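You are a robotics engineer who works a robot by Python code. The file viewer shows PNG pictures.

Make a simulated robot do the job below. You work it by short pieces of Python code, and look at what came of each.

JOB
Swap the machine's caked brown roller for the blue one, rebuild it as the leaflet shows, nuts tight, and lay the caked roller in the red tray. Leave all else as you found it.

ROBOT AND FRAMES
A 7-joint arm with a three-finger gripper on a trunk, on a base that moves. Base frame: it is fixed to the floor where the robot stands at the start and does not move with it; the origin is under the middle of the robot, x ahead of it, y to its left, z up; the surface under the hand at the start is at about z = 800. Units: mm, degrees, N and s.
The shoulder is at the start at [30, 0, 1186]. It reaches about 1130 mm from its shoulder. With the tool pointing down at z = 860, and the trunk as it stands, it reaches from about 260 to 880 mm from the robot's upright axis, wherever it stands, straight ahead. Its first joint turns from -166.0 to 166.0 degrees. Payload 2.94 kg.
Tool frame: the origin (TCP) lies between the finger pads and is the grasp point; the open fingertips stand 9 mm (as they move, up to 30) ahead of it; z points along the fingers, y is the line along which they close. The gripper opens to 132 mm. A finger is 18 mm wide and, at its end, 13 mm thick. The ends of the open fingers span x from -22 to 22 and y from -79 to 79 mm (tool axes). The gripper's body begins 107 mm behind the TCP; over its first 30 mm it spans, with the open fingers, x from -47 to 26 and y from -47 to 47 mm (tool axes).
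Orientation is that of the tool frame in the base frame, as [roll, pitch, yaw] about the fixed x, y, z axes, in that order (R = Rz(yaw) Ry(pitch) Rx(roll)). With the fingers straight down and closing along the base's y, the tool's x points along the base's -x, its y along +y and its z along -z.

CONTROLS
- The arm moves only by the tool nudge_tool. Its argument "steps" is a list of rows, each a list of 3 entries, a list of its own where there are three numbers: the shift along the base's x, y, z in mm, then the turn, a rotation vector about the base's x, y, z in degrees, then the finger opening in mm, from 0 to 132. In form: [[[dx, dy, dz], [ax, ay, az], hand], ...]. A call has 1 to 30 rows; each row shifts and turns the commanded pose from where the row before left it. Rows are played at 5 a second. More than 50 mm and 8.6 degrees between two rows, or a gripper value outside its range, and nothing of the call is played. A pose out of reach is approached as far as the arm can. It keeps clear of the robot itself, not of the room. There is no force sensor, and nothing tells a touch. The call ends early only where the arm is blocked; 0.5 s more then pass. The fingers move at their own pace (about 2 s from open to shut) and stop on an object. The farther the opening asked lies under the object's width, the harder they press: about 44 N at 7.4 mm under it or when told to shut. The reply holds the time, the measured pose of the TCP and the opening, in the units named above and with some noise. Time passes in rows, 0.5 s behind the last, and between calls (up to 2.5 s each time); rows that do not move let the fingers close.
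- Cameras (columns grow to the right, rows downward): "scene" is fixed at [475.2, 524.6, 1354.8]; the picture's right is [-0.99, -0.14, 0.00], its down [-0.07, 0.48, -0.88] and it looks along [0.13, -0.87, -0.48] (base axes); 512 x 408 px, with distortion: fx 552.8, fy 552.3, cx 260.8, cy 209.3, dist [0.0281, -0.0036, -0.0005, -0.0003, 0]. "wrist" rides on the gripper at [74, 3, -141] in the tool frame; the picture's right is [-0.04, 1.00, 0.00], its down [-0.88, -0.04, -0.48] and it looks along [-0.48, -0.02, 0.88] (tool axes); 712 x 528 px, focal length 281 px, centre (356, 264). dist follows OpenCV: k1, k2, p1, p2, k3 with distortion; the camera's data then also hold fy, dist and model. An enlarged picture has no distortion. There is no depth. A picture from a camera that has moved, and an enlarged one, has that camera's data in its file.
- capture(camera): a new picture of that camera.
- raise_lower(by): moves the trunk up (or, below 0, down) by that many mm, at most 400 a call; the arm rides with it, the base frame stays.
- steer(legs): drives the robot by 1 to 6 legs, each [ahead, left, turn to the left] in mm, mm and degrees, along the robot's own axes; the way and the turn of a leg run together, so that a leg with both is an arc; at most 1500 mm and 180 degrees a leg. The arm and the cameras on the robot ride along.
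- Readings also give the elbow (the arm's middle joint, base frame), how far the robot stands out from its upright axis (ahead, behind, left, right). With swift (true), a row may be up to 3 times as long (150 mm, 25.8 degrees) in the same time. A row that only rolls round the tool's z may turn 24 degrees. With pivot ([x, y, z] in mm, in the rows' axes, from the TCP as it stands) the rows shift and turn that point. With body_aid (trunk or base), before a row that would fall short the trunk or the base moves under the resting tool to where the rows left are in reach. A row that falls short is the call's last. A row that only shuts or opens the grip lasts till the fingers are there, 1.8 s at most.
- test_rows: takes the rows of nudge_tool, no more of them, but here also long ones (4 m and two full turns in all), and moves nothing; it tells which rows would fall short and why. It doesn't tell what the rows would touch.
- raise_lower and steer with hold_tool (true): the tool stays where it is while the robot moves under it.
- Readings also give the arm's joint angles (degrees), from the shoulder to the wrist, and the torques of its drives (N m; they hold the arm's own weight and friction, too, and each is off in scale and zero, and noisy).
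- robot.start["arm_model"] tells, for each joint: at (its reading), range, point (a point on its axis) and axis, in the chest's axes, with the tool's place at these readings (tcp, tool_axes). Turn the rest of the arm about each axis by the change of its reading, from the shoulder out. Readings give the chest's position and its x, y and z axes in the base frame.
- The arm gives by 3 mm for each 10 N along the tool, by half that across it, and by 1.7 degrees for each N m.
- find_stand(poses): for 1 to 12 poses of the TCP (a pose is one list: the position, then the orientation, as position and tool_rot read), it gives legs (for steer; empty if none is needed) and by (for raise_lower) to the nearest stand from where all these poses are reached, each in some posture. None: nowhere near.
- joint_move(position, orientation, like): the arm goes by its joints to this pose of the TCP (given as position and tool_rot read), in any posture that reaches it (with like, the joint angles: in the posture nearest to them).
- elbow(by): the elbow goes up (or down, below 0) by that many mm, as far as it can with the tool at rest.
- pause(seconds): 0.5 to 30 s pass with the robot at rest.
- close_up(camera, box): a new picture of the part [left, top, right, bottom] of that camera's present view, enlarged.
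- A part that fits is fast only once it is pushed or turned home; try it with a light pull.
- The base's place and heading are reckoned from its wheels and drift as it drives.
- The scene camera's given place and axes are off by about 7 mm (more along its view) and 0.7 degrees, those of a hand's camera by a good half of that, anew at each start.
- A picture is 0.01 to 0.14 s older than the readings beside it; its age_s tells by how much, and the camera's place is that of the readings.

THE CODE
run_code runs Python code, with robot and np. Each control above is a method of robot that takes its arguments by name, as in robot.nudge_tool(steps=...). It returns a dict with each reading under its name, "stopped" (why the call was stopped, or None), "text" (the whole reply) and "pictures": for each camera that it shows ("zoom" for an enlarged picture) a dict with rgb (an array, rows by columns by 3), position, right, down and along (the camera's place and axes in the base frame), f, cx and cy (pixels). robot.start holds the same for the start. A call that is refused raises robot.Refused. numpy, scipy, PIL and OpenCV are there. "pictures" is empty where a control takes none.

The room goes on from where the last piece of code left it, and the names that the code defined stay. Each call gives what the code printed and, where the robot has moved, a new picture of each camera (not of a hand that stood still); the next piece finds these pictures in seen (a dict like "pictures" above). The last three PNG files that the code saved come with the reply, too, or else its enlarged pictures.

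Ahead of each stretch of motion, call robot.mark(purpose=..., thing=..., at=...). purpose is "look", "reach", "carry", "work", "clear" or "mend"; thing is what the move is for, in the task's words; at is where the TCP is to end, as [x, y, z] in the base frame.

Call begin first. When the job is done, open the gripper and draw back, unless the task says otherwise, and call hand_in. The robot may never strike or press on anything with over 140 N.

Request:
begin()

```text
The code runs in /workdir/runs/start0.
time_s: 0.0
position: [455.5, -203.7, 1057.8]
tool_rot: [-179.9, -0.2, 180.0]
gripper_width: 131.9
joint angles: [25.7, 1.0, 26.6, 107.0, 0.1, 45.2, -25.8]
joint torques: [-0.41, -18.25, -17.57, -11.12, -0.13, 0.2, 0.08]
elbow: [157.3, -62.4, 1591.6]
trunk travel left (down, up): [-250.0, 290.0]
robot x, y, heading: [3.7, 2.2, -0.1]
stands out: [520.0, 270.0, 273.0, 292.0]
chest position: [4.6, -0.4, 1184.7]
chest axes: [[1.0, 0.0, -0.0033], [0.0, 1.0, 0.0004], [0.0033, -0.0004, 1.0]]
at 0 s; pictures: scene, wrist
```

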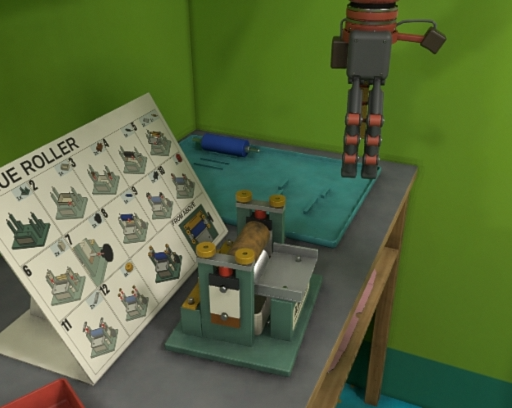

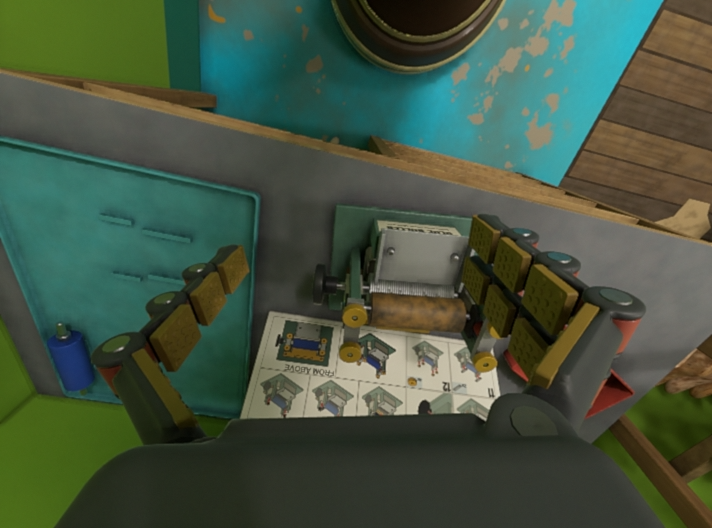

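```python
from PIL import Image
import json
print({k:(v if k not in('pictures',) else None) for k,v in robot.start.items()})
for n,p in robot.start['pictures'].items():
    print(n,{k:v for k,v in p.items() if k!='rgb'})
def cu(cam,box,name):
    r=robot.close_up(camera=cam,box=box)
    p=r['pictures']['zoom']
    Image.fromarray(p['rgb']).save(name)
    print(name,p['rgb'].shape,{k:v for k,v in p.items() if k!='rgb'})
    return p
z1=cu('scene',[0,85,240,390],'z1.png')
z2=cu('scene',[150,170,340,385],'z2.png')
z3=cu('scene',[170,115,400,255],'z3.png')
```

```text
{'stopped': None, 'text': 'time_s: 0.0\nposition: [455.5, -203.7, 1057.8]\ntool_rot: [-179.9, -0.2, 180.0]\ngripper_width: 131.9\njoint angles: [25.7, 1.0, 26.6, 107.0, 0.1, 45.2, -25.8]\njoint torques: [-0.41, -18.25, -17.57, -11.12, -0.13, 0.2, 0.08]\nelbow: [157.3, -62.4, 1591.6]\ntrunk travel left (down, up): [-250.0, 290.0]\nrobot x, y, heading: [3.7, 2.2, -0.1]\nstands out: [520.0, 270.0, 273.0, 292.0]\nchest position: [4.6, -0.4, 1184.7]\nchest axes: [[1.0, 0.0, -0.0033], [0.0, 1.0, 0.0004], [0.0033, -0.0004, 1.0]]', 'time_s': 0.0, 'position': [455.5, -203.7, 1057.8], 'tool_rot': [-179.9, -0.2, 180.0], 'gripper_width': 131.9, 'joint angles': [25.7, 1.0, 26.6, 107.0, 0.1, 45.2, -25.8], 'joint torques': [-0.41, -18.25, -17.57, -11.12, -0.13, 0.2, 0.08], 'elbow': [157.3, -62.4, 1591.6], 'trunk travel left (down, up)': [-250.0, 290.0], 'robot x, y, heading': [3.7, 2.2, -0.1], 'stands out': [520.0, 270.0, 273.0, 292.0], 'chest position': [4.6, -0.4, 1184.7], 'chest axes': [[1.0, 0.0, -0.0033], [0.0, 1.0, 0.0004], [0.0033, -0.0004, 1.0]], 'pictures': None, 'arm_model': {'at': [25.74, 0.97, 26.64, 107.02, 0.07, 45.25, -25.79], 'range': [[-164.0, 164.0], [-84.0, 118.0], [-26.0, 95.0], [2.0, 147.0], [-164.0, 164.0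], [-115.0, 115.0], [-172.0, 172.0]], 'point': [[26.6, 0.4, -176.8], [26.0, 0.5, 1.2], [28.7, -1.0, 224.7], [154.6, -62.0, 404.1], [265.8, -115.5, 341.2], [446.4, -202.3, 144.7], [446.8, -202.4, 74.7]], 'axis': [[0.0033, -0.0004, -1.0], [0.4343, 0.9008, 0.0011], [0.4343, 0.9008, 0.0011], [0.4343, 0.9008, 0.0011], [0.6434, -0.3093, -0.7003], [0.4351, 0.9004, 0.002], [0.0056, -0.0005, -1.0]], 'slides': [False, False, False, False, False, False, False], 'tcp': [447.9, -202.5, -123.3], 'tool_axes': [[-1.0, -0.0001, -0.0056], [-0.0001, 1.0, -0.0005], [0.0056, -0.0005, -1.0]]}}
scene {'position': array([ 475.2,  524.6, 1354.8]), 'right': array([-0.9896, -0.1435,  0.    ]), 'down': array([-0.0692,  0.4773, -0.876 ]), 'along': array([ 0.1257, -0.867 , -0.4823]), 'f': 552.8, 'cx': 260.8, 'cy': 209.3, 'fy': 552.3, 'dist': array([ 0.0281, -0.0036, -0.0005, -0.0003,  0.    ]), 'model': 'radial', 'age_s': 0.117}
wrist {'position': array([ 381.3, -198.8, 1197.5]), 'right': array([ 4.370e-02,  9.991e-01, -7.000e-04]), 'down': array([ 0.8793, -0.0381,  0.4746]), 'along': array([ 0.4742, -0.0213, -0.8801]), 'f': 280.8, 'cx': 356.0, 'cy': 264.0, 'age_s': 0.021}
z1.png (410, 512, 3) {'position': array([ 475.2,  524.6, 1354.8]), 'right': array([-0.9896, -0.1435,  0.    ]), 'down': array([-0.0692,  0.4773, -0.876 ]), 'along': array([ 0.1257, -0.867 , -0.4823]), 'f': 743.4, 'cx': 351.7, 'cy': 166.9, 'age_s': 0.117}
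z2.png (410, 512, 3) {'position': array([ 475.2,  524.6, 1354.8]), 'right': array([-0.9896, -0.1435,  0.    ]), 'down': array([-0.0692,  0.4773, -0.876 ]), 'along': array([ 0.1257, -0.867 , -0.4823]), 'f': 1054.5, 'cx': 285.9, 'cy': 74.9, 'age_s': 0.117}
z3.png (410, 512, 3) {'position': array([ 475.2,  524.6, 1354.8]), 'right': array([-0.9896, -0.1435,  0.    ]), 'down': array([-0.0692,  0.4773, -0.876 ]), 'along': array([ 0.1257, -0.867 , -0.4823]), 'f': 1232.2, 'cx': 202.1, 'cy': 258.7, 'age_s': 0.117}
at 0 s; pictures: z1.png, z2.png, z3.png
```

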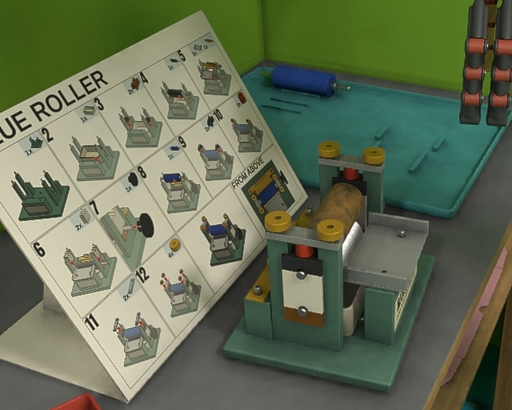

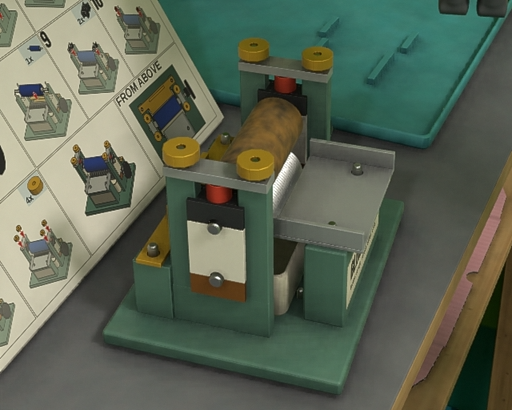

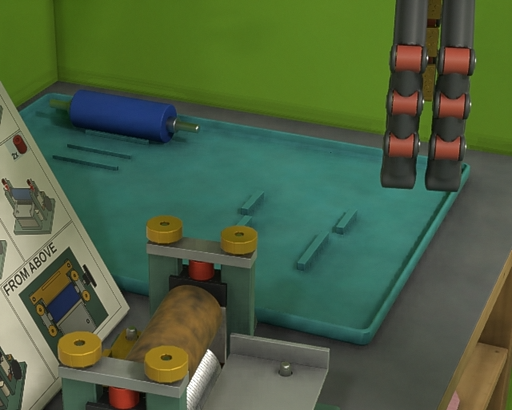

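```python
a=cu('scene',[105,95,200,175],'z1.png')
b=cu('scene',[95,165,200,255],'z2.png')
c=cu('scene',[60,270,165,365],'z3.png')
```

```text
z1.png (410, 512, 3) {'position': array([ 475.2,  524.6, 1354.8]), 'right': array([-0.9896, -0.1435,  0.    ]), 'down': array([-0.0692,  0.4773, -0.876 ]), 'along': array([ 0.1257, -0.867 , -0.4823]), 'f': 2832.5, 'cx': 809.3, 'cy': 585.0, 'age_s': 0.117}
z2.png (410, 512, 3) {'position': array([ 475.2,  524.6, 1354.8]), 'right': array([-0.9896, -0.1435,  0.    ]), 'down': array([-0.0692,  0.4773, -0.876 ]), 'along': array([ 0.1257, -0.867 , -0.4823]), 'f': 2516.0, 'cx': 770.4, 'cy': 201.5, 'age_s': 0.117}
z3.png (410, 512, 3) {'position': array([ 475.2,  524.6, 1354.8]), 'right': array([-0.9896, -0.1435,  0.    ]), 'down': array([-0.0692,  0.4773, -0.876 ]), 'along': array([ 0.1257, -0.867 , -0.4823]), 'f': 2386.0, 'cx': 893.4, 'cy': -261.5, 'age_s': 0.117}
at 0 s; pictures: z1.png, z2.png, z3.png
```

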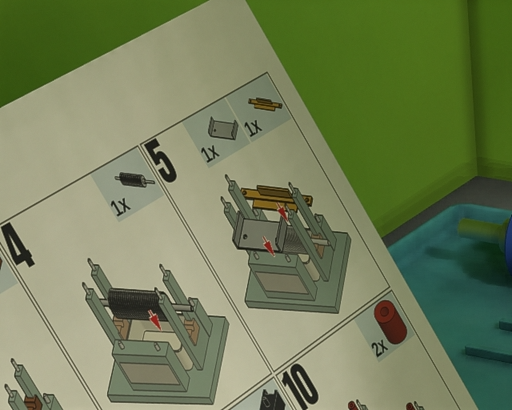

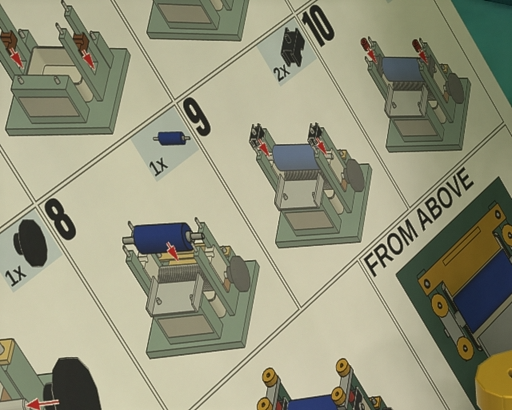

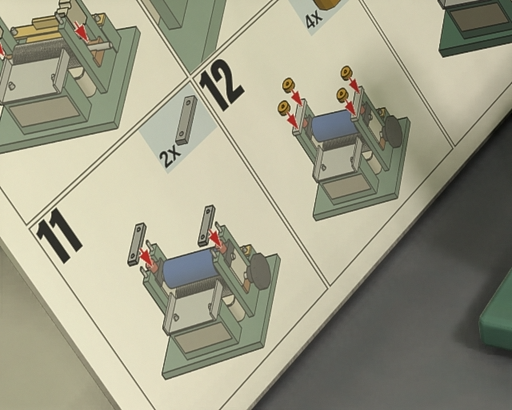

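```python
a=cu('scene',[135,195,230,290],'z1.png')
b=cu('wrist',[240,290,510,430],'z2.png')
c=cu('wrist',[300,190,520,390],'z3.png')
```

```text
z1.png (410, 512, 3) {'position': array([ 475.2,  524.6, 1354.8]), 'right': array([-0.9896, -0.1435,  0.    ]), 'down': array([-0.0692,  0.4773, -0.876 ]), 'along': array([ 0.1257, -0.867 , -0.4823]), 'f': 2381.9, 'cx': 592.8, 'cy': 61.5, 'age_s': 0.117}
z2.png (528, 712, 3) {'position': array([ 381.3, -198.8, 1197.5]), 'right': array([ 4.370e-02,  9.991e-01, -7.000e-04]), 'down': array([ 0.8793, -0.0381,  0.4746]), 'along': array([ 0.4742, -0.0213, -0.8801]), 'f': 740.4, 'cx': 305.9, 'cy': 10.8, 'age_s': 0.021}
z3.png (528, 712, 3) {'position': array([ 381.3, -198.8, 1197.5]), 'right': array([ 4.370e-02,  9.991e-01, -7.000e-04]), 'down': array([ 0.8793, -0.0381,  0.4746]), 'along': array([ 0.4742, -0.0213, -0.8801]), 'f': 741.2, 'cx': 213.4, 'cy': 195.4, 'age_s': 0.021}
at 0 s; pictures: z1.png, z2.png, z3.png
```

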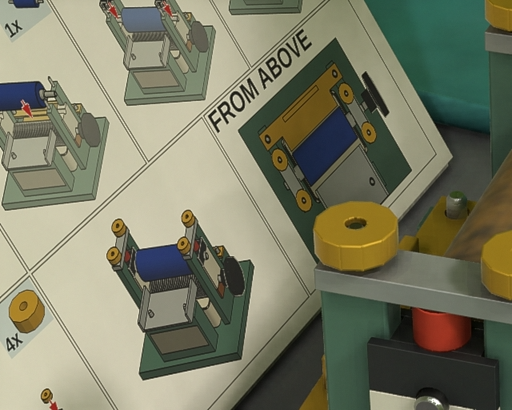

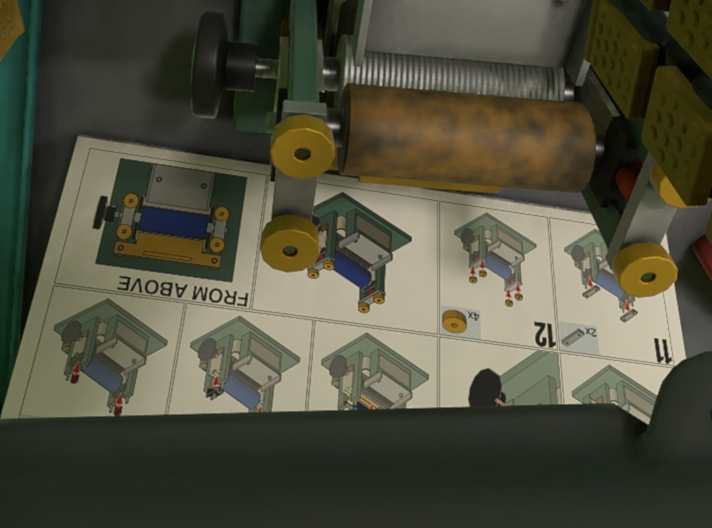

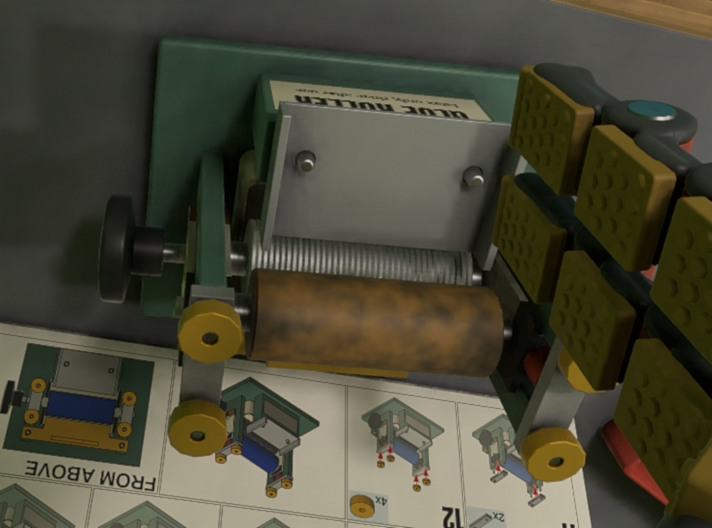

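```python
a=cu('scene',[125,155,195,223],'z1.png')
b=cu('scene',[180,235,275,340],'z2.png')
c=cu('scene',[215,180,300,260],'z3.png')
```

```text
z1.png (410, 512, 3) {'position': array([ 475.2,  524.6, 1354.8]), 'right': array([-0.9896, -0.1435,  0.    ]), 'down': array([-0.0692,  0.4773, -0.876 ]), 'along': array([ 0.1257, -0.867 , -0.4823]), 'f': 3329.5, 'cx': 861.9, 'cy': 326.8, 'age_s': 0.117}
z2.png (410, 512, 3) {'position': array([ 475.2,  524.6, 1354.8]), 'right': array([-0.9896, -0.1435,  0.    ]), 'down': array([-0.0692,  0.4773, -0.876 ]), 'along': array([ 0.1257, -0.867 , -0.4823]), 'f': 2157.4, 'cx': 385.7, 'cy': -100.6, 'age_s': 0.117}
z3.png (410, 512, 3) {'position': array([ 475.2,  524.6, 1354.8]), 'right': array([-0.9896, -0.1435,  0.    ]), 'down': array([-0.0692,  0.4773, -0.876 ]), 'along': array([ 0.1257, -0.867 , -0.4823]), 'f': 2826.6, 'cx': 272.6, 'cy': 150.0, 'age_s': 0.117}
at 0 s; pictures: z1.png, z2.png, z3.png
```

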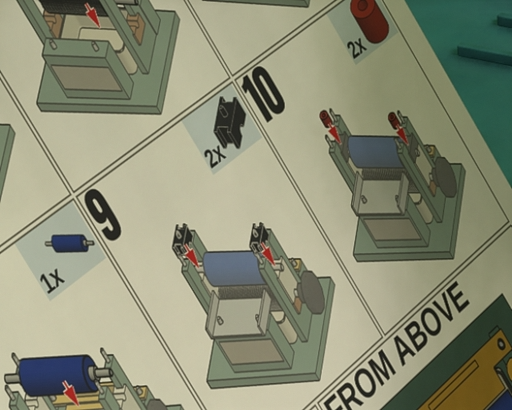

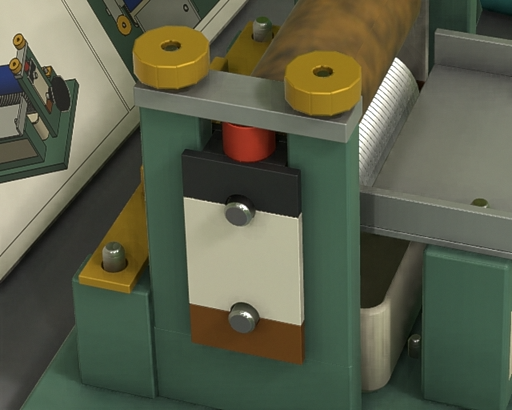

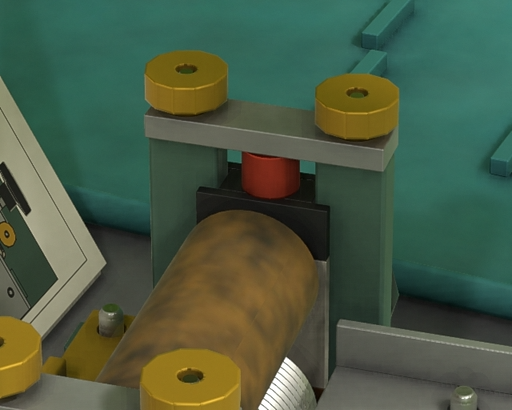

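```python
a=cu('scene',[0,160,130,270],'z1.png')
b=cu('scene',[35,225,135,320],'z2.png')
c=cu('wrist',[0,130,280,430],'z3.png')
```

```text
z1.png (410, 512, 3) {'position': array([ 475.2,  524.6, 1354.8]), 'right': array([-0.9896, -0.1435,  0.    ]), 'down': array([-0.0692,  0.4773, -0.876 ]), 'along': array([ 0.1257, -0.867 , -0.4823]), 'f': 2061.1, 'cx': 975.1, 'cy': 183.3, 'age_s': 0.117}
z2.png (410, 512, 3) {'position': array([ 475.2,  524.6, 1354.8]), 'right': array([-0.9896, -0.1435,  0.    ]), 'down': array([-0.0692,  0.4773, -0.876 ]), 'along': array([ 0.1257, -0.867 , -0.4823]), 'f': 2388.1, 'cx': 1012.2, 'cy': -67.9, 'age_s': 0.117}
z3.png (528, 712, 3) {'position': array([ 381.3, -198.8, 1197.5]), 'right': array([ 4.370e-02,  9.991e-01, -7.000e-04]), 'down': array([ 0.8793, -0.0381,  0.4746]), 'along': array([ 0.4742, -0.0213, -0.8801]), 'f': 494.2, 'cx': 626.6, 'cy': 235.8, 'age_s': 0.021}
at 0 s; pictures: z1.png, z2.png, z3.png
```

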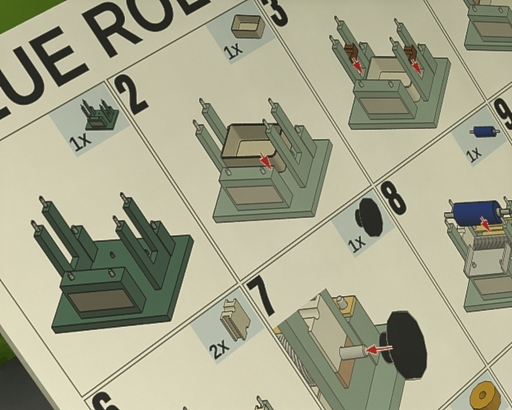

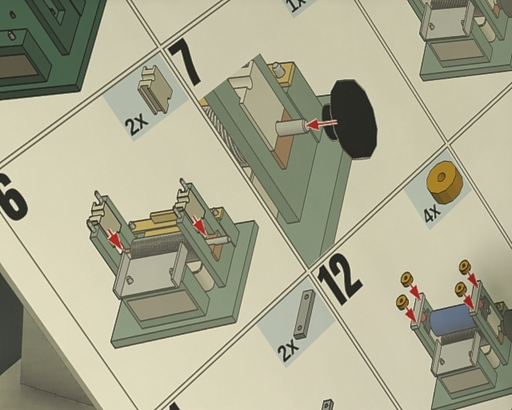

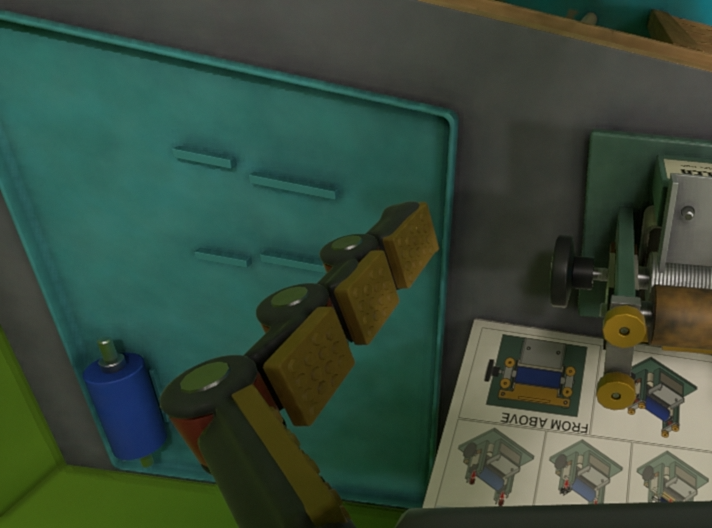

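```python
import cv2
from scipy.spatial.transform import Rotation as Rot
np.set_printoptions(precision=2,suppress=True,linewidth=150)
S0=robot.start['pictures']['scene']; W0=robot.start['pictures']['wrist']
def cam(p,f=None,cx=None,cy=None):
    d={k:p[k] for k in ('position','right','down','along')}
    if f is None:
        for k in ('f','cx','cy','dist','fy'):
            if k in p: d[k]=p[k]
    else: d.update(f=f,cx=cx,cy=cy)
    return d
def ray(p,u,v):
    if p.get('dist') is not None:
        K=np.array([[p['f'],0,p['cx']],[0,p.get('fy',p['f']),p['cy']],[0,0,1]])
        x,y=cv2.undistortPoints(np.array([[[u,v]]],float),K,np.array(p['dist']))[0,0]
    else: x,y=(u-p['cx'])/p['f'],(v-p['cy'])/p['f']
    d=np.array(p['right'])*x+np.array(p['down'])*y+np.array(p['along'])
    return np.array(p['position'],float),d/np.linalg.norm(d)
def tri(*rays):
    A=np.zeros((3,3));b=np.zeros(3)
    for o,d in rays:
        M=np.eye(3)-np.outer(d,d);A+=M;b+=M@o
    X=np.linalg.solve(A,b)
    return X,[float(np.linalg.norm(np.cross(X-o,d))) for o,d in rays]
def onz(p,u,v,z):
    o,d=ray(p,u,v);return o+d*(z-o[2])/d[2]
def proj(p,X):
    X=np.atleast_2d(np.array(X,float))-np.array(p['position'])
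    x=X@np.array(p['right'])/(X@np.array(p['along']));y=X@np.array(p['down'])/(X@np.array(p['along']))
    if p.get('dist') is not None:
        k=p['dist'];r2=x*x+y*y;s=1+k[0]*r2+k[1]*r2*r2
        x,y=x*s+2*k[2]*x*y+k[3]*(r2+2*x*x),y*s+k[2]*(r2+2*y*y)+2*k[3]*x*y
    return np.c_[x*p['f']+p['cx'],y*p.get('fy',p['f'])+p['cy']].squeeze()
sa=cam(S0,2157.4,385.7,-100.6); sb=cam(S0,2826.6,272.6,150.0); wa=cam(W0,741.2,213.4,195.4)
print(tri(ray(sa,170,46),ray(wa,553,461)))
print(tri(ray(sb,186,68),ray(wa,198,436)))
print(tri(ray(sb,357,92),ray(wa,210,338)))
for z in (935,940,945,950):
    print(z,onz(sa,170,46,z),onz(sa,323,72,z),onz(sb,186,68,z),onz(sb,357,92,z))
# pins on feed table
print(tri(ray(sb,463,393),ray(wa,306,161)))
print(tri(ray(sa,480,203),ray(wa,475,178)))
# base corner
s2=cam(S0,1054.5,285.9,74.9)
print('base corner',tri(ray(s2,403,202),ray(wa,160,40)))
s3=cam(S0,1232.2,202.1,258.7); wb=cam(W0,494.2,626.6,235.8)
print('blue end',tri(ray(s3,197,128),ray(wb,105,343)))
print('mat corner',tri(ray(s3,368,335),ray(wb,452,117)))
```

```text
(array([635.44, -63.63, 969.44]), [3.897744224828204, 3.8977442248284726])
(array([ 610.82, -214.49,  972.74]), [3.8341904964135893, 3.8341904964137945])
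(array([ 559.36, -207.1 ,  972.45]), [4.350997621990058, 4.35099762199005])
935 [ 645.61 -110.9   935.  ] [ 588.38 -102.11  935.  ] [ 620.4  -280.71  935.  ] [ 563.41 -271.99  935.  ]
940 [ 643.58 -103.33  940.  ] [587.03 -94.65 940.  ] [ 618.67 -271.11  940.  ] [ 562.36 -262.5   940.  ]
945 [641.55 -95.76 945.  ] [585.68 -87.18 945.  ] [ 616.94 -261.52  945.  ] [ 561.31 -253.01  945.  ]
950 [639.52 -88.19 950.  ] [584.34 -79.72 950.  ] [ 615.21 -251.93  950.  ] [ 560.26 -243.53  950.  ]
(array([ 522.48, -163.17,  898.11]), [4.097265079166197, 4.097265079166226])
(array([534.15, -86.84, 897.86]), [4.341596289933182, 4.341596289933168])
base corner (array([ 486.81, -230.6 ,  819.14]), [5.119797009747172, 5.1197970097472965])
blue end (array([ 658.44, -687.11,  843.88]), [3.971566594695603, 3.971566594695487])
mat corner (array([ 469.23, -335.97,  818.63]), [6.332375003138884, 6.332375003138946])
at 0 s; pictures: none, as the robot has not moved
```

```python
g1=cu('scene',[315,90,415,190],'z1.png')
g2=cu('scene',[0,330,110,408],'z2.png')
g3=cu('wrist',[440,190,700,440],'z3.png')
print(proj(g1,[455.5,-203.7,1057.8]),proj(g1,[455.5,-203.7+66,1057.8-9]),proj(g1,[455.5,-203.7-66,1057.8-9]))
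for i in range(4):
    r=robot.capture(camera='wrist'); print({k:v for k,v in r.items() if k in('position','tool_rot','gripper_width','time_s')}, r['pictures']['wrist']['position'])
```

```text
z1.png (410, 512, 3) {'position': array([ 475.2,  524.6, 1354.8]), 'right': array([-0.99, -0.14,  0.  ]), 'down': array([-0.07,  0.48, -0.88]), 'along': array([ 0.13, -0.87, -0.48]), 'f': 2266.9, 'cx': -170.7, 'cy': 488.6, 'age_s': 0.117}
z2.png (410, 512, 3) {'position': array([ 475.2,  524.6, 1354.8]), 'right': array([-0.99, -0.14,  0.  ]), 'down': array([-0.07,  0.48, -0.88]), 'along': array([ 0.13, -0.87, -0.48]), 'f': 2599.6, 'cx': 1217.3, 'cy': -542.7, 'age_s': 0.117}
z3.png (528, 712, 3) {'position': array([ 381.3, -198.8, 1197.5]), 'right': array([ 0.04,  1.  , -0.  ]), 'down': array([ 0.88, -0.04,  0.47]), 'along': array([ 0.47, -0.02, -0.88]), 'f': 593.0, 'cx': -39.9, 'cy': 156.3, 'age_s': 0.021}
[193.34 235.89] [190.25 341.44] [192.21 190.34]
{} [ 381.3 -198.8 1197.5]
{} [ 381.3 -198.8 1197.5]
{} [ 381.3 -198.8 1197.5]
{} [ 381.3 -198.8 1197.5]
at 0 s; pictures: z1.png, z2.png, z3.png
```

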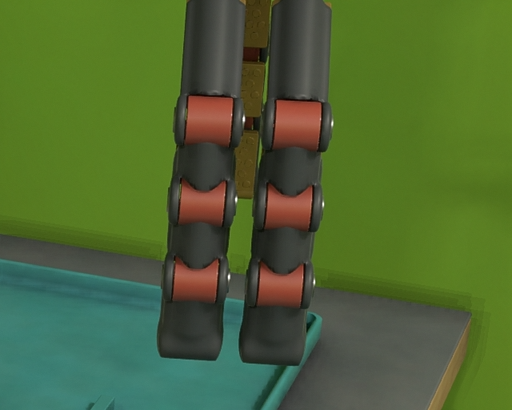

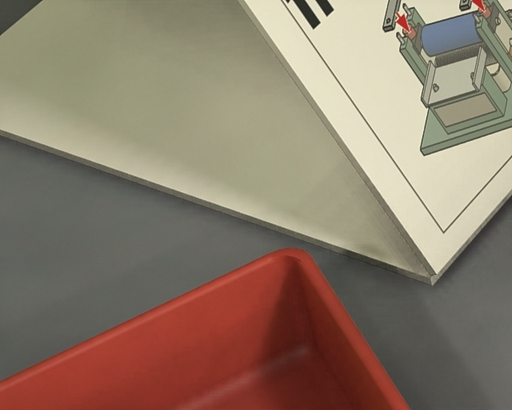

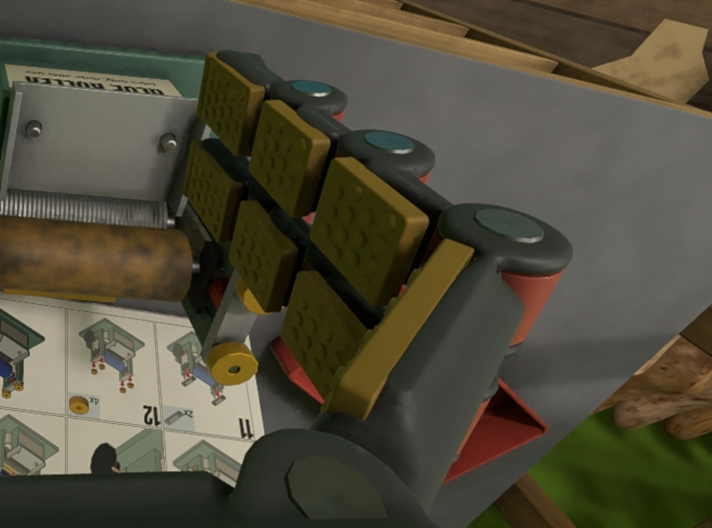

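```python
W=cam(W0);S=cam(S0)
print('table edge',[onz(W,u,v,800) for u,v in((0,70),(356,153),(710,240))])
print('table edge scene',[onz(S,u,v,800) for u,v in((417,167),(306,407),(197,131))])
print('mat',[onz(W,u,v,808) for u,v in((258,194),(0,140),(64,401),(243,418))])
print('mat scene',[onz(S,u,v,808) for u,v in((335,244),(381,166),(195,133))])
print('blue',[onz(wb,u,v,830) for u,v in((105,343),(116,372),(143,445),(148,462))],[onz(s3,u,v,830) for u,v in((197,128),(170,123),(72,106),(50,103))])
print('ribs',[onz(wb,u,v,810) for u,v in((175,152),(232,162),(253,178),(335,193),(197,254),(248,262),(262,258))])
print('tray',onz(g2,290,252,845),[onz(g3,u,v,845) for u,v in((275,343),(545,430))])
print('tray tri',tri(ray(g2,290,252),ray(g3,275,343)))
wl=cam(W0,740.4,305.9,10.8)
print('leaflet',onz(wl,78,137,803),onz(S,95,384,803),onz(S,227,231,803))
print('leaf pts', tri(ray(cam(S0,2381.9,592.8,61.5),212,125),ray(wl,247,297)))
for yy in(-340,-360,-380,-400):
    o,d=ray(S,149,93);print(o+d*(yy-o[1])/d[1])
print(robot.find_stand(poses=[[700,-690,850,180,0,170],[740,150,900,180,0,170],[560,-207,980,180,0,170],[635,-63,980,180,0,170],[500,-400,830,180,0,170]]))
```

```text
table edge [array([ 319.16, -614.26,  800.  ]), array([ 428.44, -201.12,  800.  ]), array([577.19, 336.71, 800.  ])]
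table edge scene [array([ 277.5 , -736.08,  800.  ]), array([489.38,  30.19, 800.  ]), array([ 861.68, -897.05,  800.  ])]
mat [array([ 474.85, -339.47,  808.  ]), array([ 392.21, -653.53,  808.  ]), array([ 897.03, -847.45,  808.  ]), array([ 971.56, -478.1 ,  808.  ])]
mat scene [array([ 463.58, -346.78,  808.  ]), array([ 364.49, -711.77,  808.  ]), array([ 857.8 , -860.88,  808.  ])]
blue [array([ 674.2 , -711.92,  830.  ]), array([ 710.9 , -721.18,  830.  ]), array([ 816.58, -748.6 ,  830.  ]), array([ 844.34, -757.27,  830.  ])] [array([ 660.03, -711.36,  830.  ]), array([ 691.61, -721.1 ,  830.  ]), array([ 810.46, -754.6 ,  830.  ]), array([ 837.58, -759.97,  830.  ])]
ribs [array([ 496.41, -573.33,  810.  ]), array([ 506.88, -530.42,  810.  ]), array([ 521.5 , -518.77,  810.  ]), array([ 537.96, -454.46,  810.  ]), array([ 591.95, -599.42,  810.  ]), array([ 602.32, -556.51,  810.  ]), array([ 598.68, -541.98,  810.  ])]
tray [786.17  69.3  845.  ] [array([754.63,  40.97, 845.  ]), array([873.05, 305.43, 845.  ])]
tray tri (array([789.24,  57.25, 823.91]), [8.669378627620697, 8.669378627620581])
leaflet [ 682.79 -364.37  803.  ] [765.76  34.07 803.  ] [ 671.14 -371.88  803.  ]
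leaf pts (array([ 739.22, -249.36,  886.48]), [2.7002533699797953, 2.7002533699794813])
[ 788.33 -340.   1079.86]
[ 795.57 -360.   1073.5 ]
[ 802.81 -380.   1067.14]
[ 810.05 -400.   1060.78]
{'stopped': None, 'text': 'legs: [[150.0, -225.0, 0.0]]\nby: 0.0', 'legs': [[150.0, -225.0, 0.0]], 'by': 0.0, 'pictures': {}}
at 0 s; pictures: scene, wrist
```

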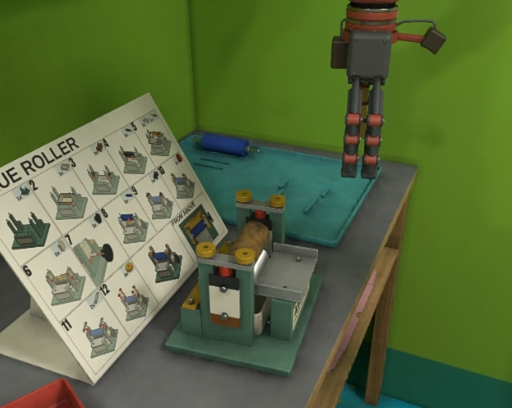

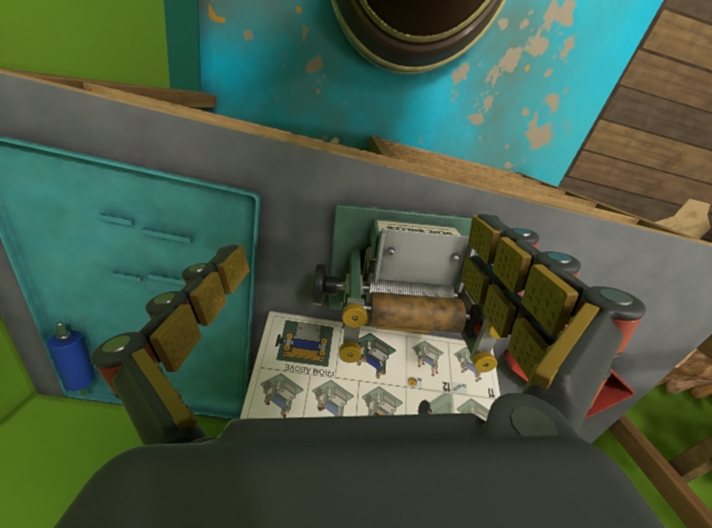

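```python
LOG=[]
def Rm(rpy): return Rot.from_euler('xyz',rpy,degrees=True).as_matrix()
def show(r):
    print('t',r['time_s'],'pos',r['position'],'rot',r['tool_rot'],'w',r['gripper_width'],'stop',r['stopped'])
    print('   q',r['joint angles'],'tq',r['joint torques'])
def rec(r,tag=''):
    global last
    last=r; LOG.append((tag,r)); return r
robot.mark(purpose='reach',thing='nuts',at=[455,-204,1058])
r=rec(robot.steer(legs=[[70,-270,0]],hold_tool=True),'steer')
print(r['text'])
```

```text
time_s: 6.1
position: [454.9, -204.1, 1056.8]
tool_rot: [-180.0, 0.0, 179.7]
gripper_width: 131.9
joint angles: [-10.7, -12.8, 28.8, 122.2, 0.0, 41.8, 10.7]
joint torques: [-0.37, -10.26, -15.14, -10.69, -0.14, 0.14, 0.0]
elbow: [151.5, -258.3, 1609.2]
trunk travel left (down, up): [-250.0, 290.0]
robot x, y, heading: [70.4, -269.3, -0.1]
stands out: [444.0, 276.0, 276.0, 270.0]
chest position: [74.5, -268.7, 1185.1]
chest axes: [[1.0, -0.0032, -0.0023], [0.0032, 1.0, -0.001], [0.0023, 0.001, 1.0]]
at 6 s; pictures: scene, wrist
```

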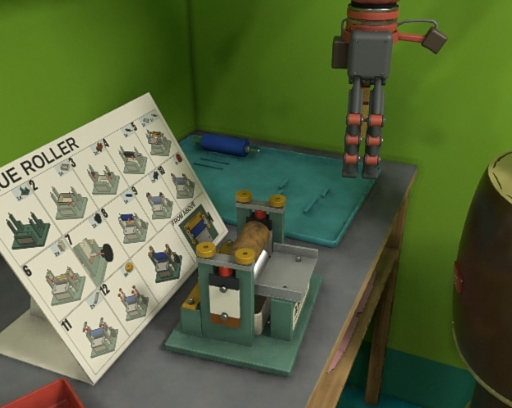

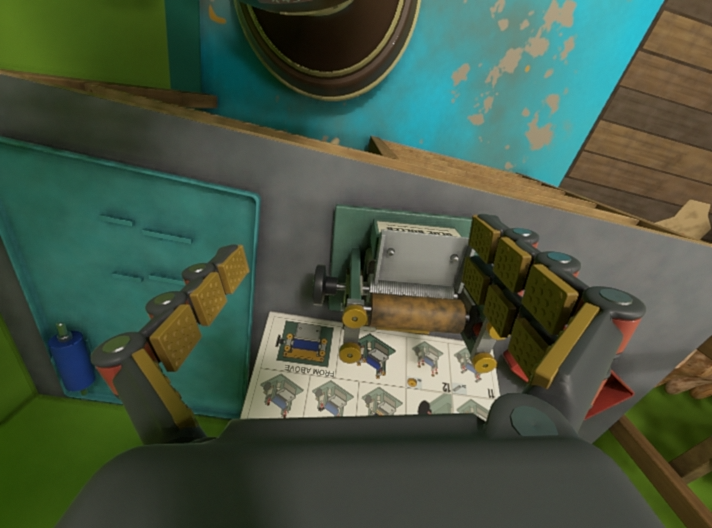

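```python
import pickle
def Rdown(yaw): return Rm([180,0,yaw])
CMD=dict(p=np.array(last['position'],float),R=Rm(last['tool_rot']),yaw=179.7,g=132.0)
def plan(wps,vmax=45,amax=8.4,start=None):
    """wps: list of dict(p,yaw,g,n,v). tool points down; yaw is unwrapped."""
    c=dict(start or CMD); rows=[]
    for w in wps:
        p=np.array(w.get('p',c['p']),float); yaw=w.get('yaw',c['yaw']); g=w.get('g',c['g'])
        dp=p-c['p']; dyaw=yaw-c['yaw']
        Rt=Rdown(yaw)
        tilt=Rot.from_matrix(Rt@(Rm([0,0,dyaw])@c['R']).T).as_rotvec(degrees=True)
        n=int(max(np.ceil(np.linalg.norm(dp)/w.get('v',vmax)-1e-9),np.ceil(abs(dyaw)/w.get('a',amax)-1e-9),w.get('n',1)))
        for i in range(n):
            rv=np.array([0,0,dyaw/n])
            if i==n-1 and np.linalg.norm(tilt)>1e-6:
                rv=(Rot.from_rotvec(tilt,degrees=True)*Rot.from_rotvec(rv,degrees=True)).as_rotvec(degrees=True)
            rows.append([[float(x) for x in dp/n],[float(x) for x in rv],float(g)])
        c=dict(p=p,R=Rt,yaw=yaw,g=g)
    return rows,c
def go(*wps,tag='',quiet=False,**kw):
    global CMD
    rows,c=plan(wps,**kw)
    for i in range(0,len(rows),30):
        r=rec(robot.nudge_tool(steps=rows[i:i+30]),tag)
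        if r['stopped']:
            print('STOPPED',r['stopped']); show(r)
            y=r['tool_rot'][2]; y+=360*round((c['yaw']-y)/360)
            CMD=dict(p=np.array(r['position'],float),R=Rm(r['tool_rot']),yaw=y,g=c['g'])
            raise RuntimeError('stopped')
    CMD=c
    if not quiet:
        show(r); print('   err',np.array(r['position'])-c['p'],'rows',len(rows))
    return r
def zoom(camn,box,name=None):
    p=robot.close_up(camera=camn,box=[float(b) for b in box])['pictures']['zoom']
    if name: Image.fromarray(p['rgb']).save(name)
    return p
def zat(camn,X,half,name=None):
    base=last['pictures'][camn] if last.get('pictures') and camn in last['pictures'] else robot.capture(camera=camn)['pictures'][camn]
    u,v=proj(cam(base),X); Wd,H=(712,528) if camn=='wrist' else (512,408)
    hx=half; hy=half*H/Wd
    u=min(max(u,hx),Wd-hx); v=min(max(v,hy),H-hy)
    return zoom(camn,[u-hx,v-hy,u+hx,v+hy],name)
SN={}
def snap(tag):
    d=dict(pos=np.array(last['position']),rot=np.array(last['tool_rot']),w=last['gripper_width'],q=last['joint angles'])
    d['full']=robot.capture(camera='wrist')['pictures']['wrist']
    d['tiles']=[zoom('wrist',[x,y,x+237.3,y+176]) for y in(0,140,280) for x in(0,237.3,474.6)]
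    d['sg']=zat('scene',d['pos'],50)
    SN[tag]=d; return d
snap('a0')
robot.mark(purpose='reach',thing='nuts',at=[560,-207,1035])
go(dict(p=[490,-205,1056],yaw=128,g=44)); snap('a1')
go(dict(p=[525,-206,1050],yaw=76)); snap('a2')
go(dict(p=[560,-207,1035],yaw=25)); snap('a3')
Image.fromarray(SN['a1']['full']['rgb']).save('z1.png');Image.fromarray(SN['a2']['full']['rgb']).save('z2.png');Image.fromarray(SN['a3']['sg']['rgb']).save('z3.png')
```

```text
t 8.8 pos [489.0, -205.5, 1058.4] rot [-179.8, 0.1, 128.0] w 44.0 stop None
   q [-9.7, -8.9, 28.5, 117.6, -0.2, 42.7, 61.6] tq [-0.66, -13.2, -16.03, -11.11, -0.35, 0.08, 0.0]
   err [-1.  -0.5  2.4] rows 7
t 10.6 pos [524.2, -206.1, 1051.3] rot [-179.9, -0.2, 76.2] w 44.0 stop None
   q [-8.5, -4.4, 28.6, 112.8, 0.2, 42.8, 112.0] tq [0.66, -16.46, -16.05, -10.78, -0.3, -0.09, -0.02]
   err [-0.8 -0.1  1.3] rows 7
t 12.6 pos [559.8, -207.5, 1036.8] rot [-179.9, 0.0, 24.8] w 44.0 stop None
   q [-7.9, 0.6, 28.8, 108.0, 0.0, 42.4, 162.9] tq [-0.39, -18.92, -16.81, -10.25, -0.31, -0.07, -0.05]
   err [-0.2 -0.5  1.8] rows 7
at 13 s; pictures: scene, wrist, z1.png, z2.png, z3.png
```

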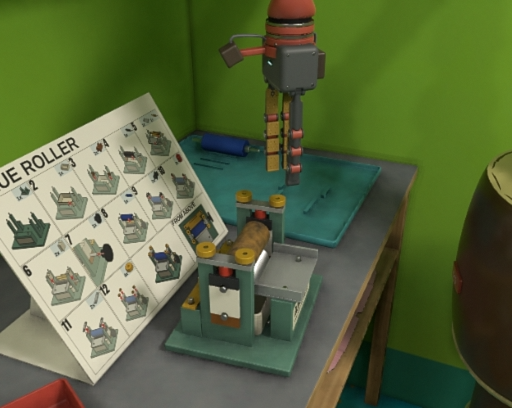

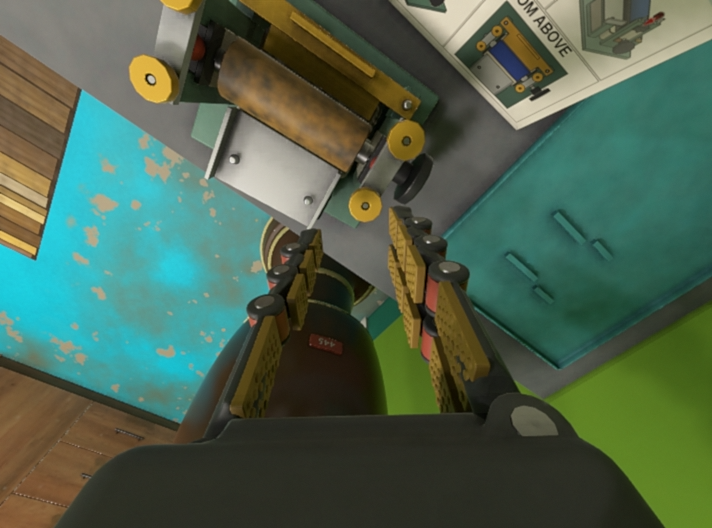

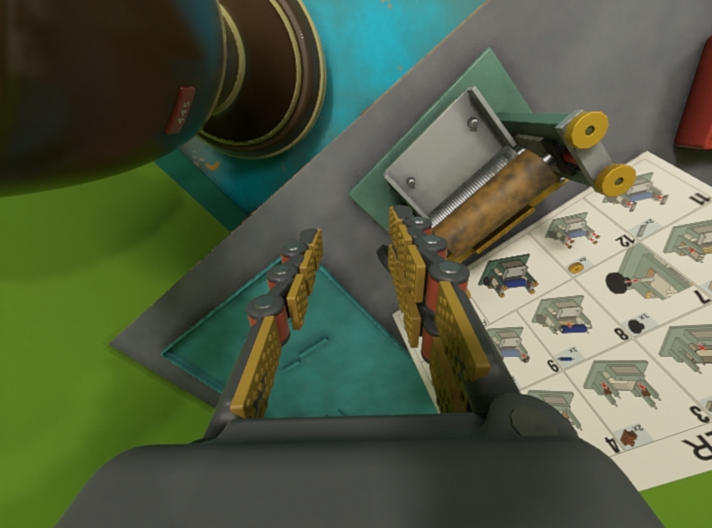

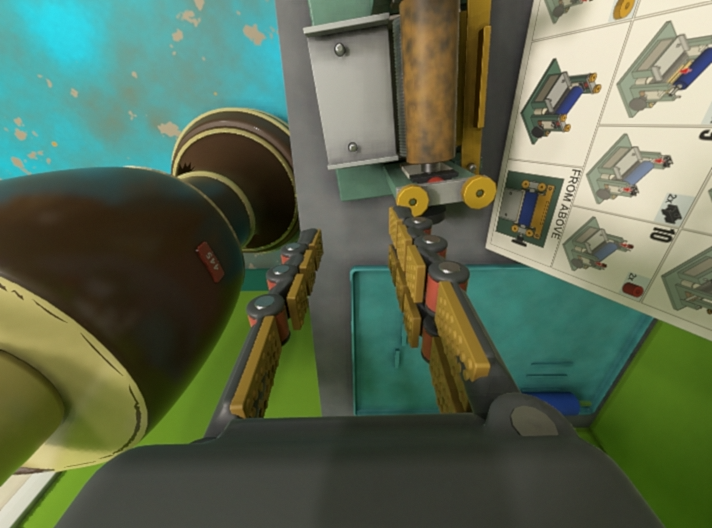

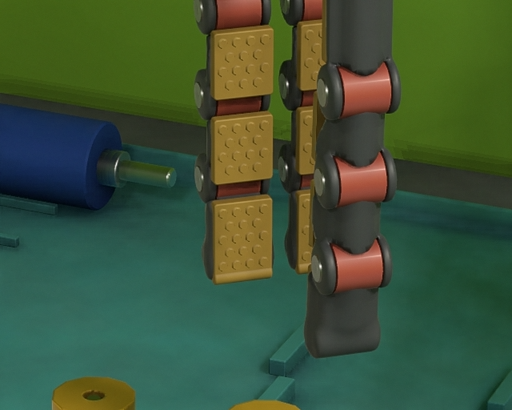

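```python
NUT={'D':np.array([559.4,-207.1,972.]),'C':np.array([610.8,-214.5,972.]),'B':np.array([583,-56,971.]),'A':np.array([635.4,-63.6,971.])}
def best_tile(d,X,m=25):
    best=None
    for t in d['tiles']+d.get('extra',[]):
        if (np.array(X)-t['position'])@t['along']<=0: continue
        u,v=proj(cam(t),X); H,Wd=t['rgb'].shape[:2]
        e=min(u,v,Wd-u,H-v)
        sc=min(e,70)+t['f']/100
        if e>m and(best is None or sc>best[0]): best=(sc,t,u,v)
    return best
def crop(t,u,v,h=60,s=2):
    im=cv2.copyMakeBorder(t['rgb'],h,h,h,h,cv2.BORDER_CONSTANT)
    u0,v0=int(round(u)),int(round(v))
    c=im[v0:v0+2*h,u0:u0+2*h]
    return cv2.resize(c,None,fx=s,fy=s,interpolation=cv2.INTER_CUBIC),(u0-h,v0-h)
rowsi=[];CR={}
for tag in('a0','a1','a2','a3'):
    row=[]
    for k in 'ABCD':
        b=best_tile(SN[tag],NUT[k],5)
        if b is None: row.append(np.zeros((240,240,3),np.uint8));continue
        c,o=crop(b[1],b[2],b[3]);CR[tag,k]=(b[1],o);row.append(c)
    rowsi.append(np.hstack(row))
Image.fromarray(np.vstack(rowsi)).save('z1.png')
p=zoom('wrist',[290,120,450,260],'z2.png')
```

```text
at 13 s; pictures: z1.png, z2.png
```

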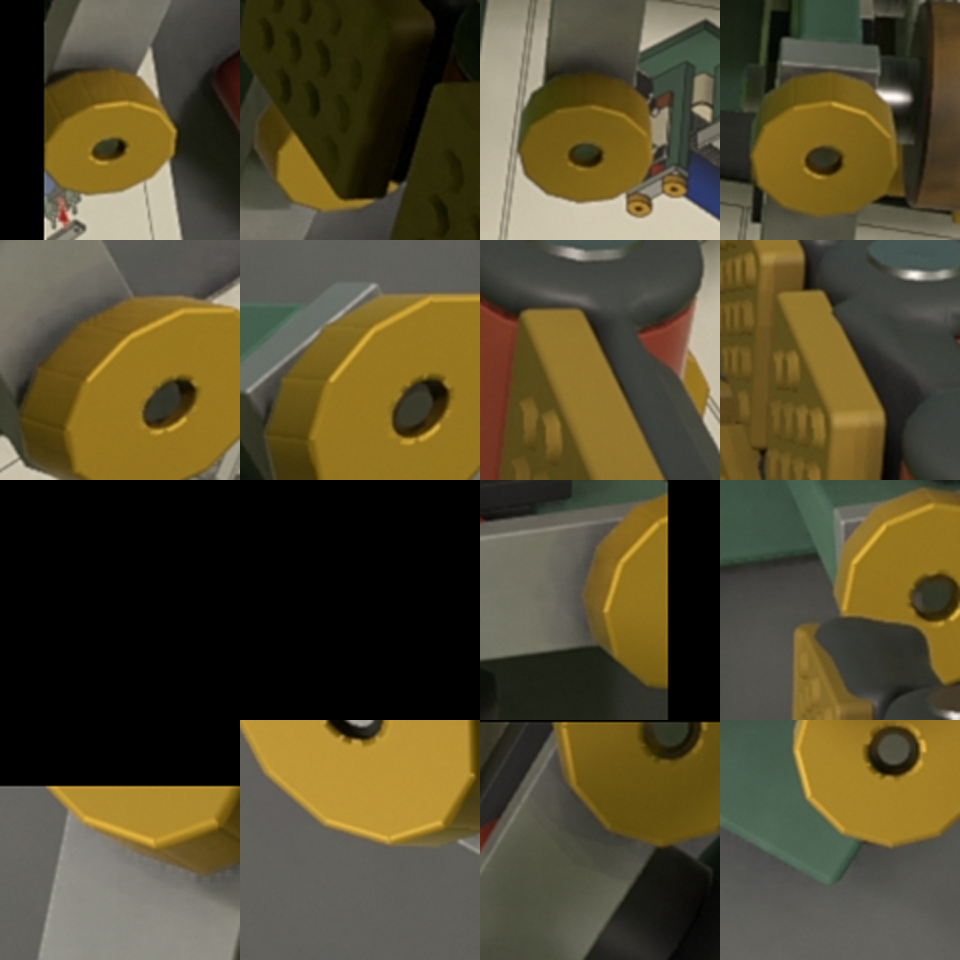

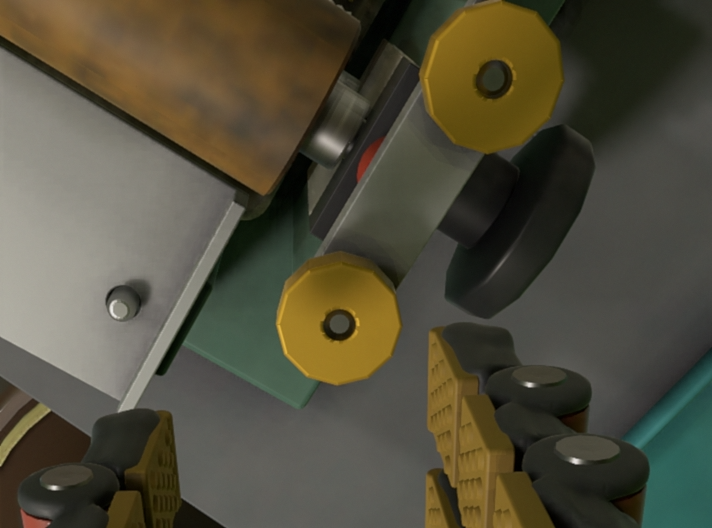

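```python
from scipy.optimize import least_squares
from scipy.sparse import lil_matrix
def Rc(p):
    M=np.c_[p['right'],p['down'],p['along']];U,_,Vt=np.linalg.svd(M);return U@Vt
# nominal mount
ms=[];ts=[]
for tag,r in LOG:
    if 'wrist' in r.get('pictures',{}):
        p=r['pictures']['wrist'];Rt=Rm(r['tool_rot']);ms.append(Rt.T@Rc(p));ts.append(Rt.T@(p['position']-np.array(r['position'])))
p=W0;Rt=Rm(robot.start['tool_rot']);ms.append(Rt.T@Rc(p));ts.append(Rt.T@(p['position']-np.array(robot.start['position'])))
print(np.array(ts)); 
MR=Rot.from_matrix(ms).mean().as_matrix();MT=np.mean(ts,0);print(np.round(MR,4).tolist(),MT)
sift=cv2.SIFT_create(contrastThreshold=0.02)
def robotmask_ok(u,v):
    if v>412: return False
    if 215<u<500 and v>200: return False
    return True
def feats(d):
    if 'F' in d: return d['F']
    P=[];D=[]
    for t in d['tiles']:
        g=cv2.cvtColor(t['rgb'],cv2.COLOR_RGB2GRAY);kp,de=sift.detectAndCompute(g,None)
        for k,e in zip(kp,de if de is not None else []):
            x=(k.pt[0]+0.25-t['cx'])/t['f'];y=(k.pt[1]+0.25-t['cy'])/t['f']
            u,v=x*280.8+356,y*280.8+264
            if d['w']<70 and not robotmask_ok(u,v): continue
            if v>412: continue
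            P.append((x,y));D.append(e)
    D=np.array(D);D=np.sqrt(D/(D.sum(1,keepdims=True)+1e-9))
    d['F']=(np.array(P),D.astype(np.float32));return d['F']
def rays_of(d,P):
    R=Rc(d['full']);v=np.c_[P,np.ones(len(P))]@R.T;return d['full']['position'],v/np.linalg.norm(v,axis=1,keepdims=True)
def match(t1,t2):
    d1,d2=SN[t1],SN[t2];P1,D1=feats(d1);P2,D2=feats(d2)
    ms=cv2.BFMatcher().knnMatch(D1,D2,k=2);out=[]
    o1,v1=rays_of(d1,P1);o2,v2=rays_of(d2,P2)
    for m,n in ms:
        if m.distance<0.8*n.distance:
            X,e=tri((o1,v1[m.queryIdx]),(o2,v2[m.trainIdx]))
            dist=np.linalg.norm(X-o1)
            if e[0]<4+0.008*dist and (X-o1)@v1[m.queryIdx]>80 and X[2]>-100 and X[2]<1100: out.append((X,{t1:P1[m.queryIdx],t2:P2[m.trainIdx]}))
    return out
tags=['a0','a1','a2','a3'];TR=[]
for i in range(4):
    for j in range(i+1,4):
        o=match(tags[i],tags[j]);TR+=o;print(tags[i],tags[j],len(o),sum(x[0][2]>780 for x in o))
print([ (t['f'],t['cx'],t['cy']) for t in SN['a3']['tiles']])
```

```text
[[  74.69    4.66 -139.45]]
[[-0.0437, -0.8777, -0.4773], [0.999, -0.0389, -0.0198], [-0.0012, -0.4777, 0.8785]] [  74.69    4.66 -139.45]
a0 a1 230 213
a0 a2 249 247
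a0 a3 118 113
a1 a2 226 220
a1 a3 18 16
a2 a3 265 261
[(842.3, 1068.0, 792.0), (842.3, 356.1, 792.0), (842.3, -355.8, 792.0), (842.3, 1068.0, 372.0), (842.3, 356.1, 372.0), (842.3, -355.8, 372.0), (842.3, 1068.0, -48.0), (842.3, 356.1, -48.0), (842.3, -355.8, -48.0)]
at 13 s; pictures: none, as the robot has not moved
```

```python
for t,d in SN.items():
    p=d['full'];Rt=Rm(d['rot']);print(t,Rt.T@(p['position']-d['pos']),Rot.from_matrix(MR.T@Rt.T@Rc(p)).as_rotvec(degrees=True),p['position'],[repr(float(x)) for x in p['right']])
AM=robot.start['arm_model']
def fk(r):
    T=np.eye(4)
    for q,q0,pt,ax in zip(r['joint angles'],AM['at'],AM['point'],AM['axis']):
        R=Rot.from_rotvec(np.array(ax)/np.linalg.norm(ax)*np.radians(q-q0)).as_matrix();M=np.eye(4);M[:3,:3]=R;M[:3,3]=np.array(pt)-R@np.array(pt);T=T@M
    C=np.array(r['chest axes']).T
    return np.array(r['chest position'])+C@(T[:3,:3]@np.array(AM['tcp'])+T[:3,3])
for t,r in LOG: print(r['position'],fk(r),r['chest position'],r['robot x, y, heading'])
```

```text
a0 [  72.42    3.92 -141.  ] [ 0.21 -0.05 -0.26] [ 382.5 -199.8 1197.8] ['0.0454', '0.9989', '-0.0018']
a1 [  73.77    3.52 -142.24] [ 0.19 -0.06 -0.01] [ 446.6 -144.7 1200.5] ['0.8144', '0.5804', '-0.0032']
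a2 [  72.8     4.85 -141.26] [-0.05 -0.13 -0.08] [ 546.4 -137.1 1192.8] ['0.9598', '-0.2806', '-0.0033']
a3 [  73.88    1.5  -141.4 ] [0.06 0.13 0.01] [ 627.6 -178.1 1178.2] ['0.3802', '-0.9249', '0.0016']
[454.9, -204.1, 1056.8] [ 452.8  -203.08 1060.  ] [74.5, -268.7, 1185.1] [70.4, -269.3, -0.1]
[489.0, -205.5, 1058.4] [ 486.83 -204.15 1061.33] [75.0, -268.4, 1185.1] [70.3, -269.2, -0.1]
[524.2, -206.1, 1051.3] [ 521.63 -206.27 1053.86] [74.9, -268.6, 1184.6] [70.3, -269.2, -0.1]
[559.8, -207.5, 1036.8] [ 556.39 -206.76 1039.78] [75.3, -268.6, 1184.7] [70.3, -269.2, -0.1]
at 13 s; pictures: none, as the robot has not moved
```

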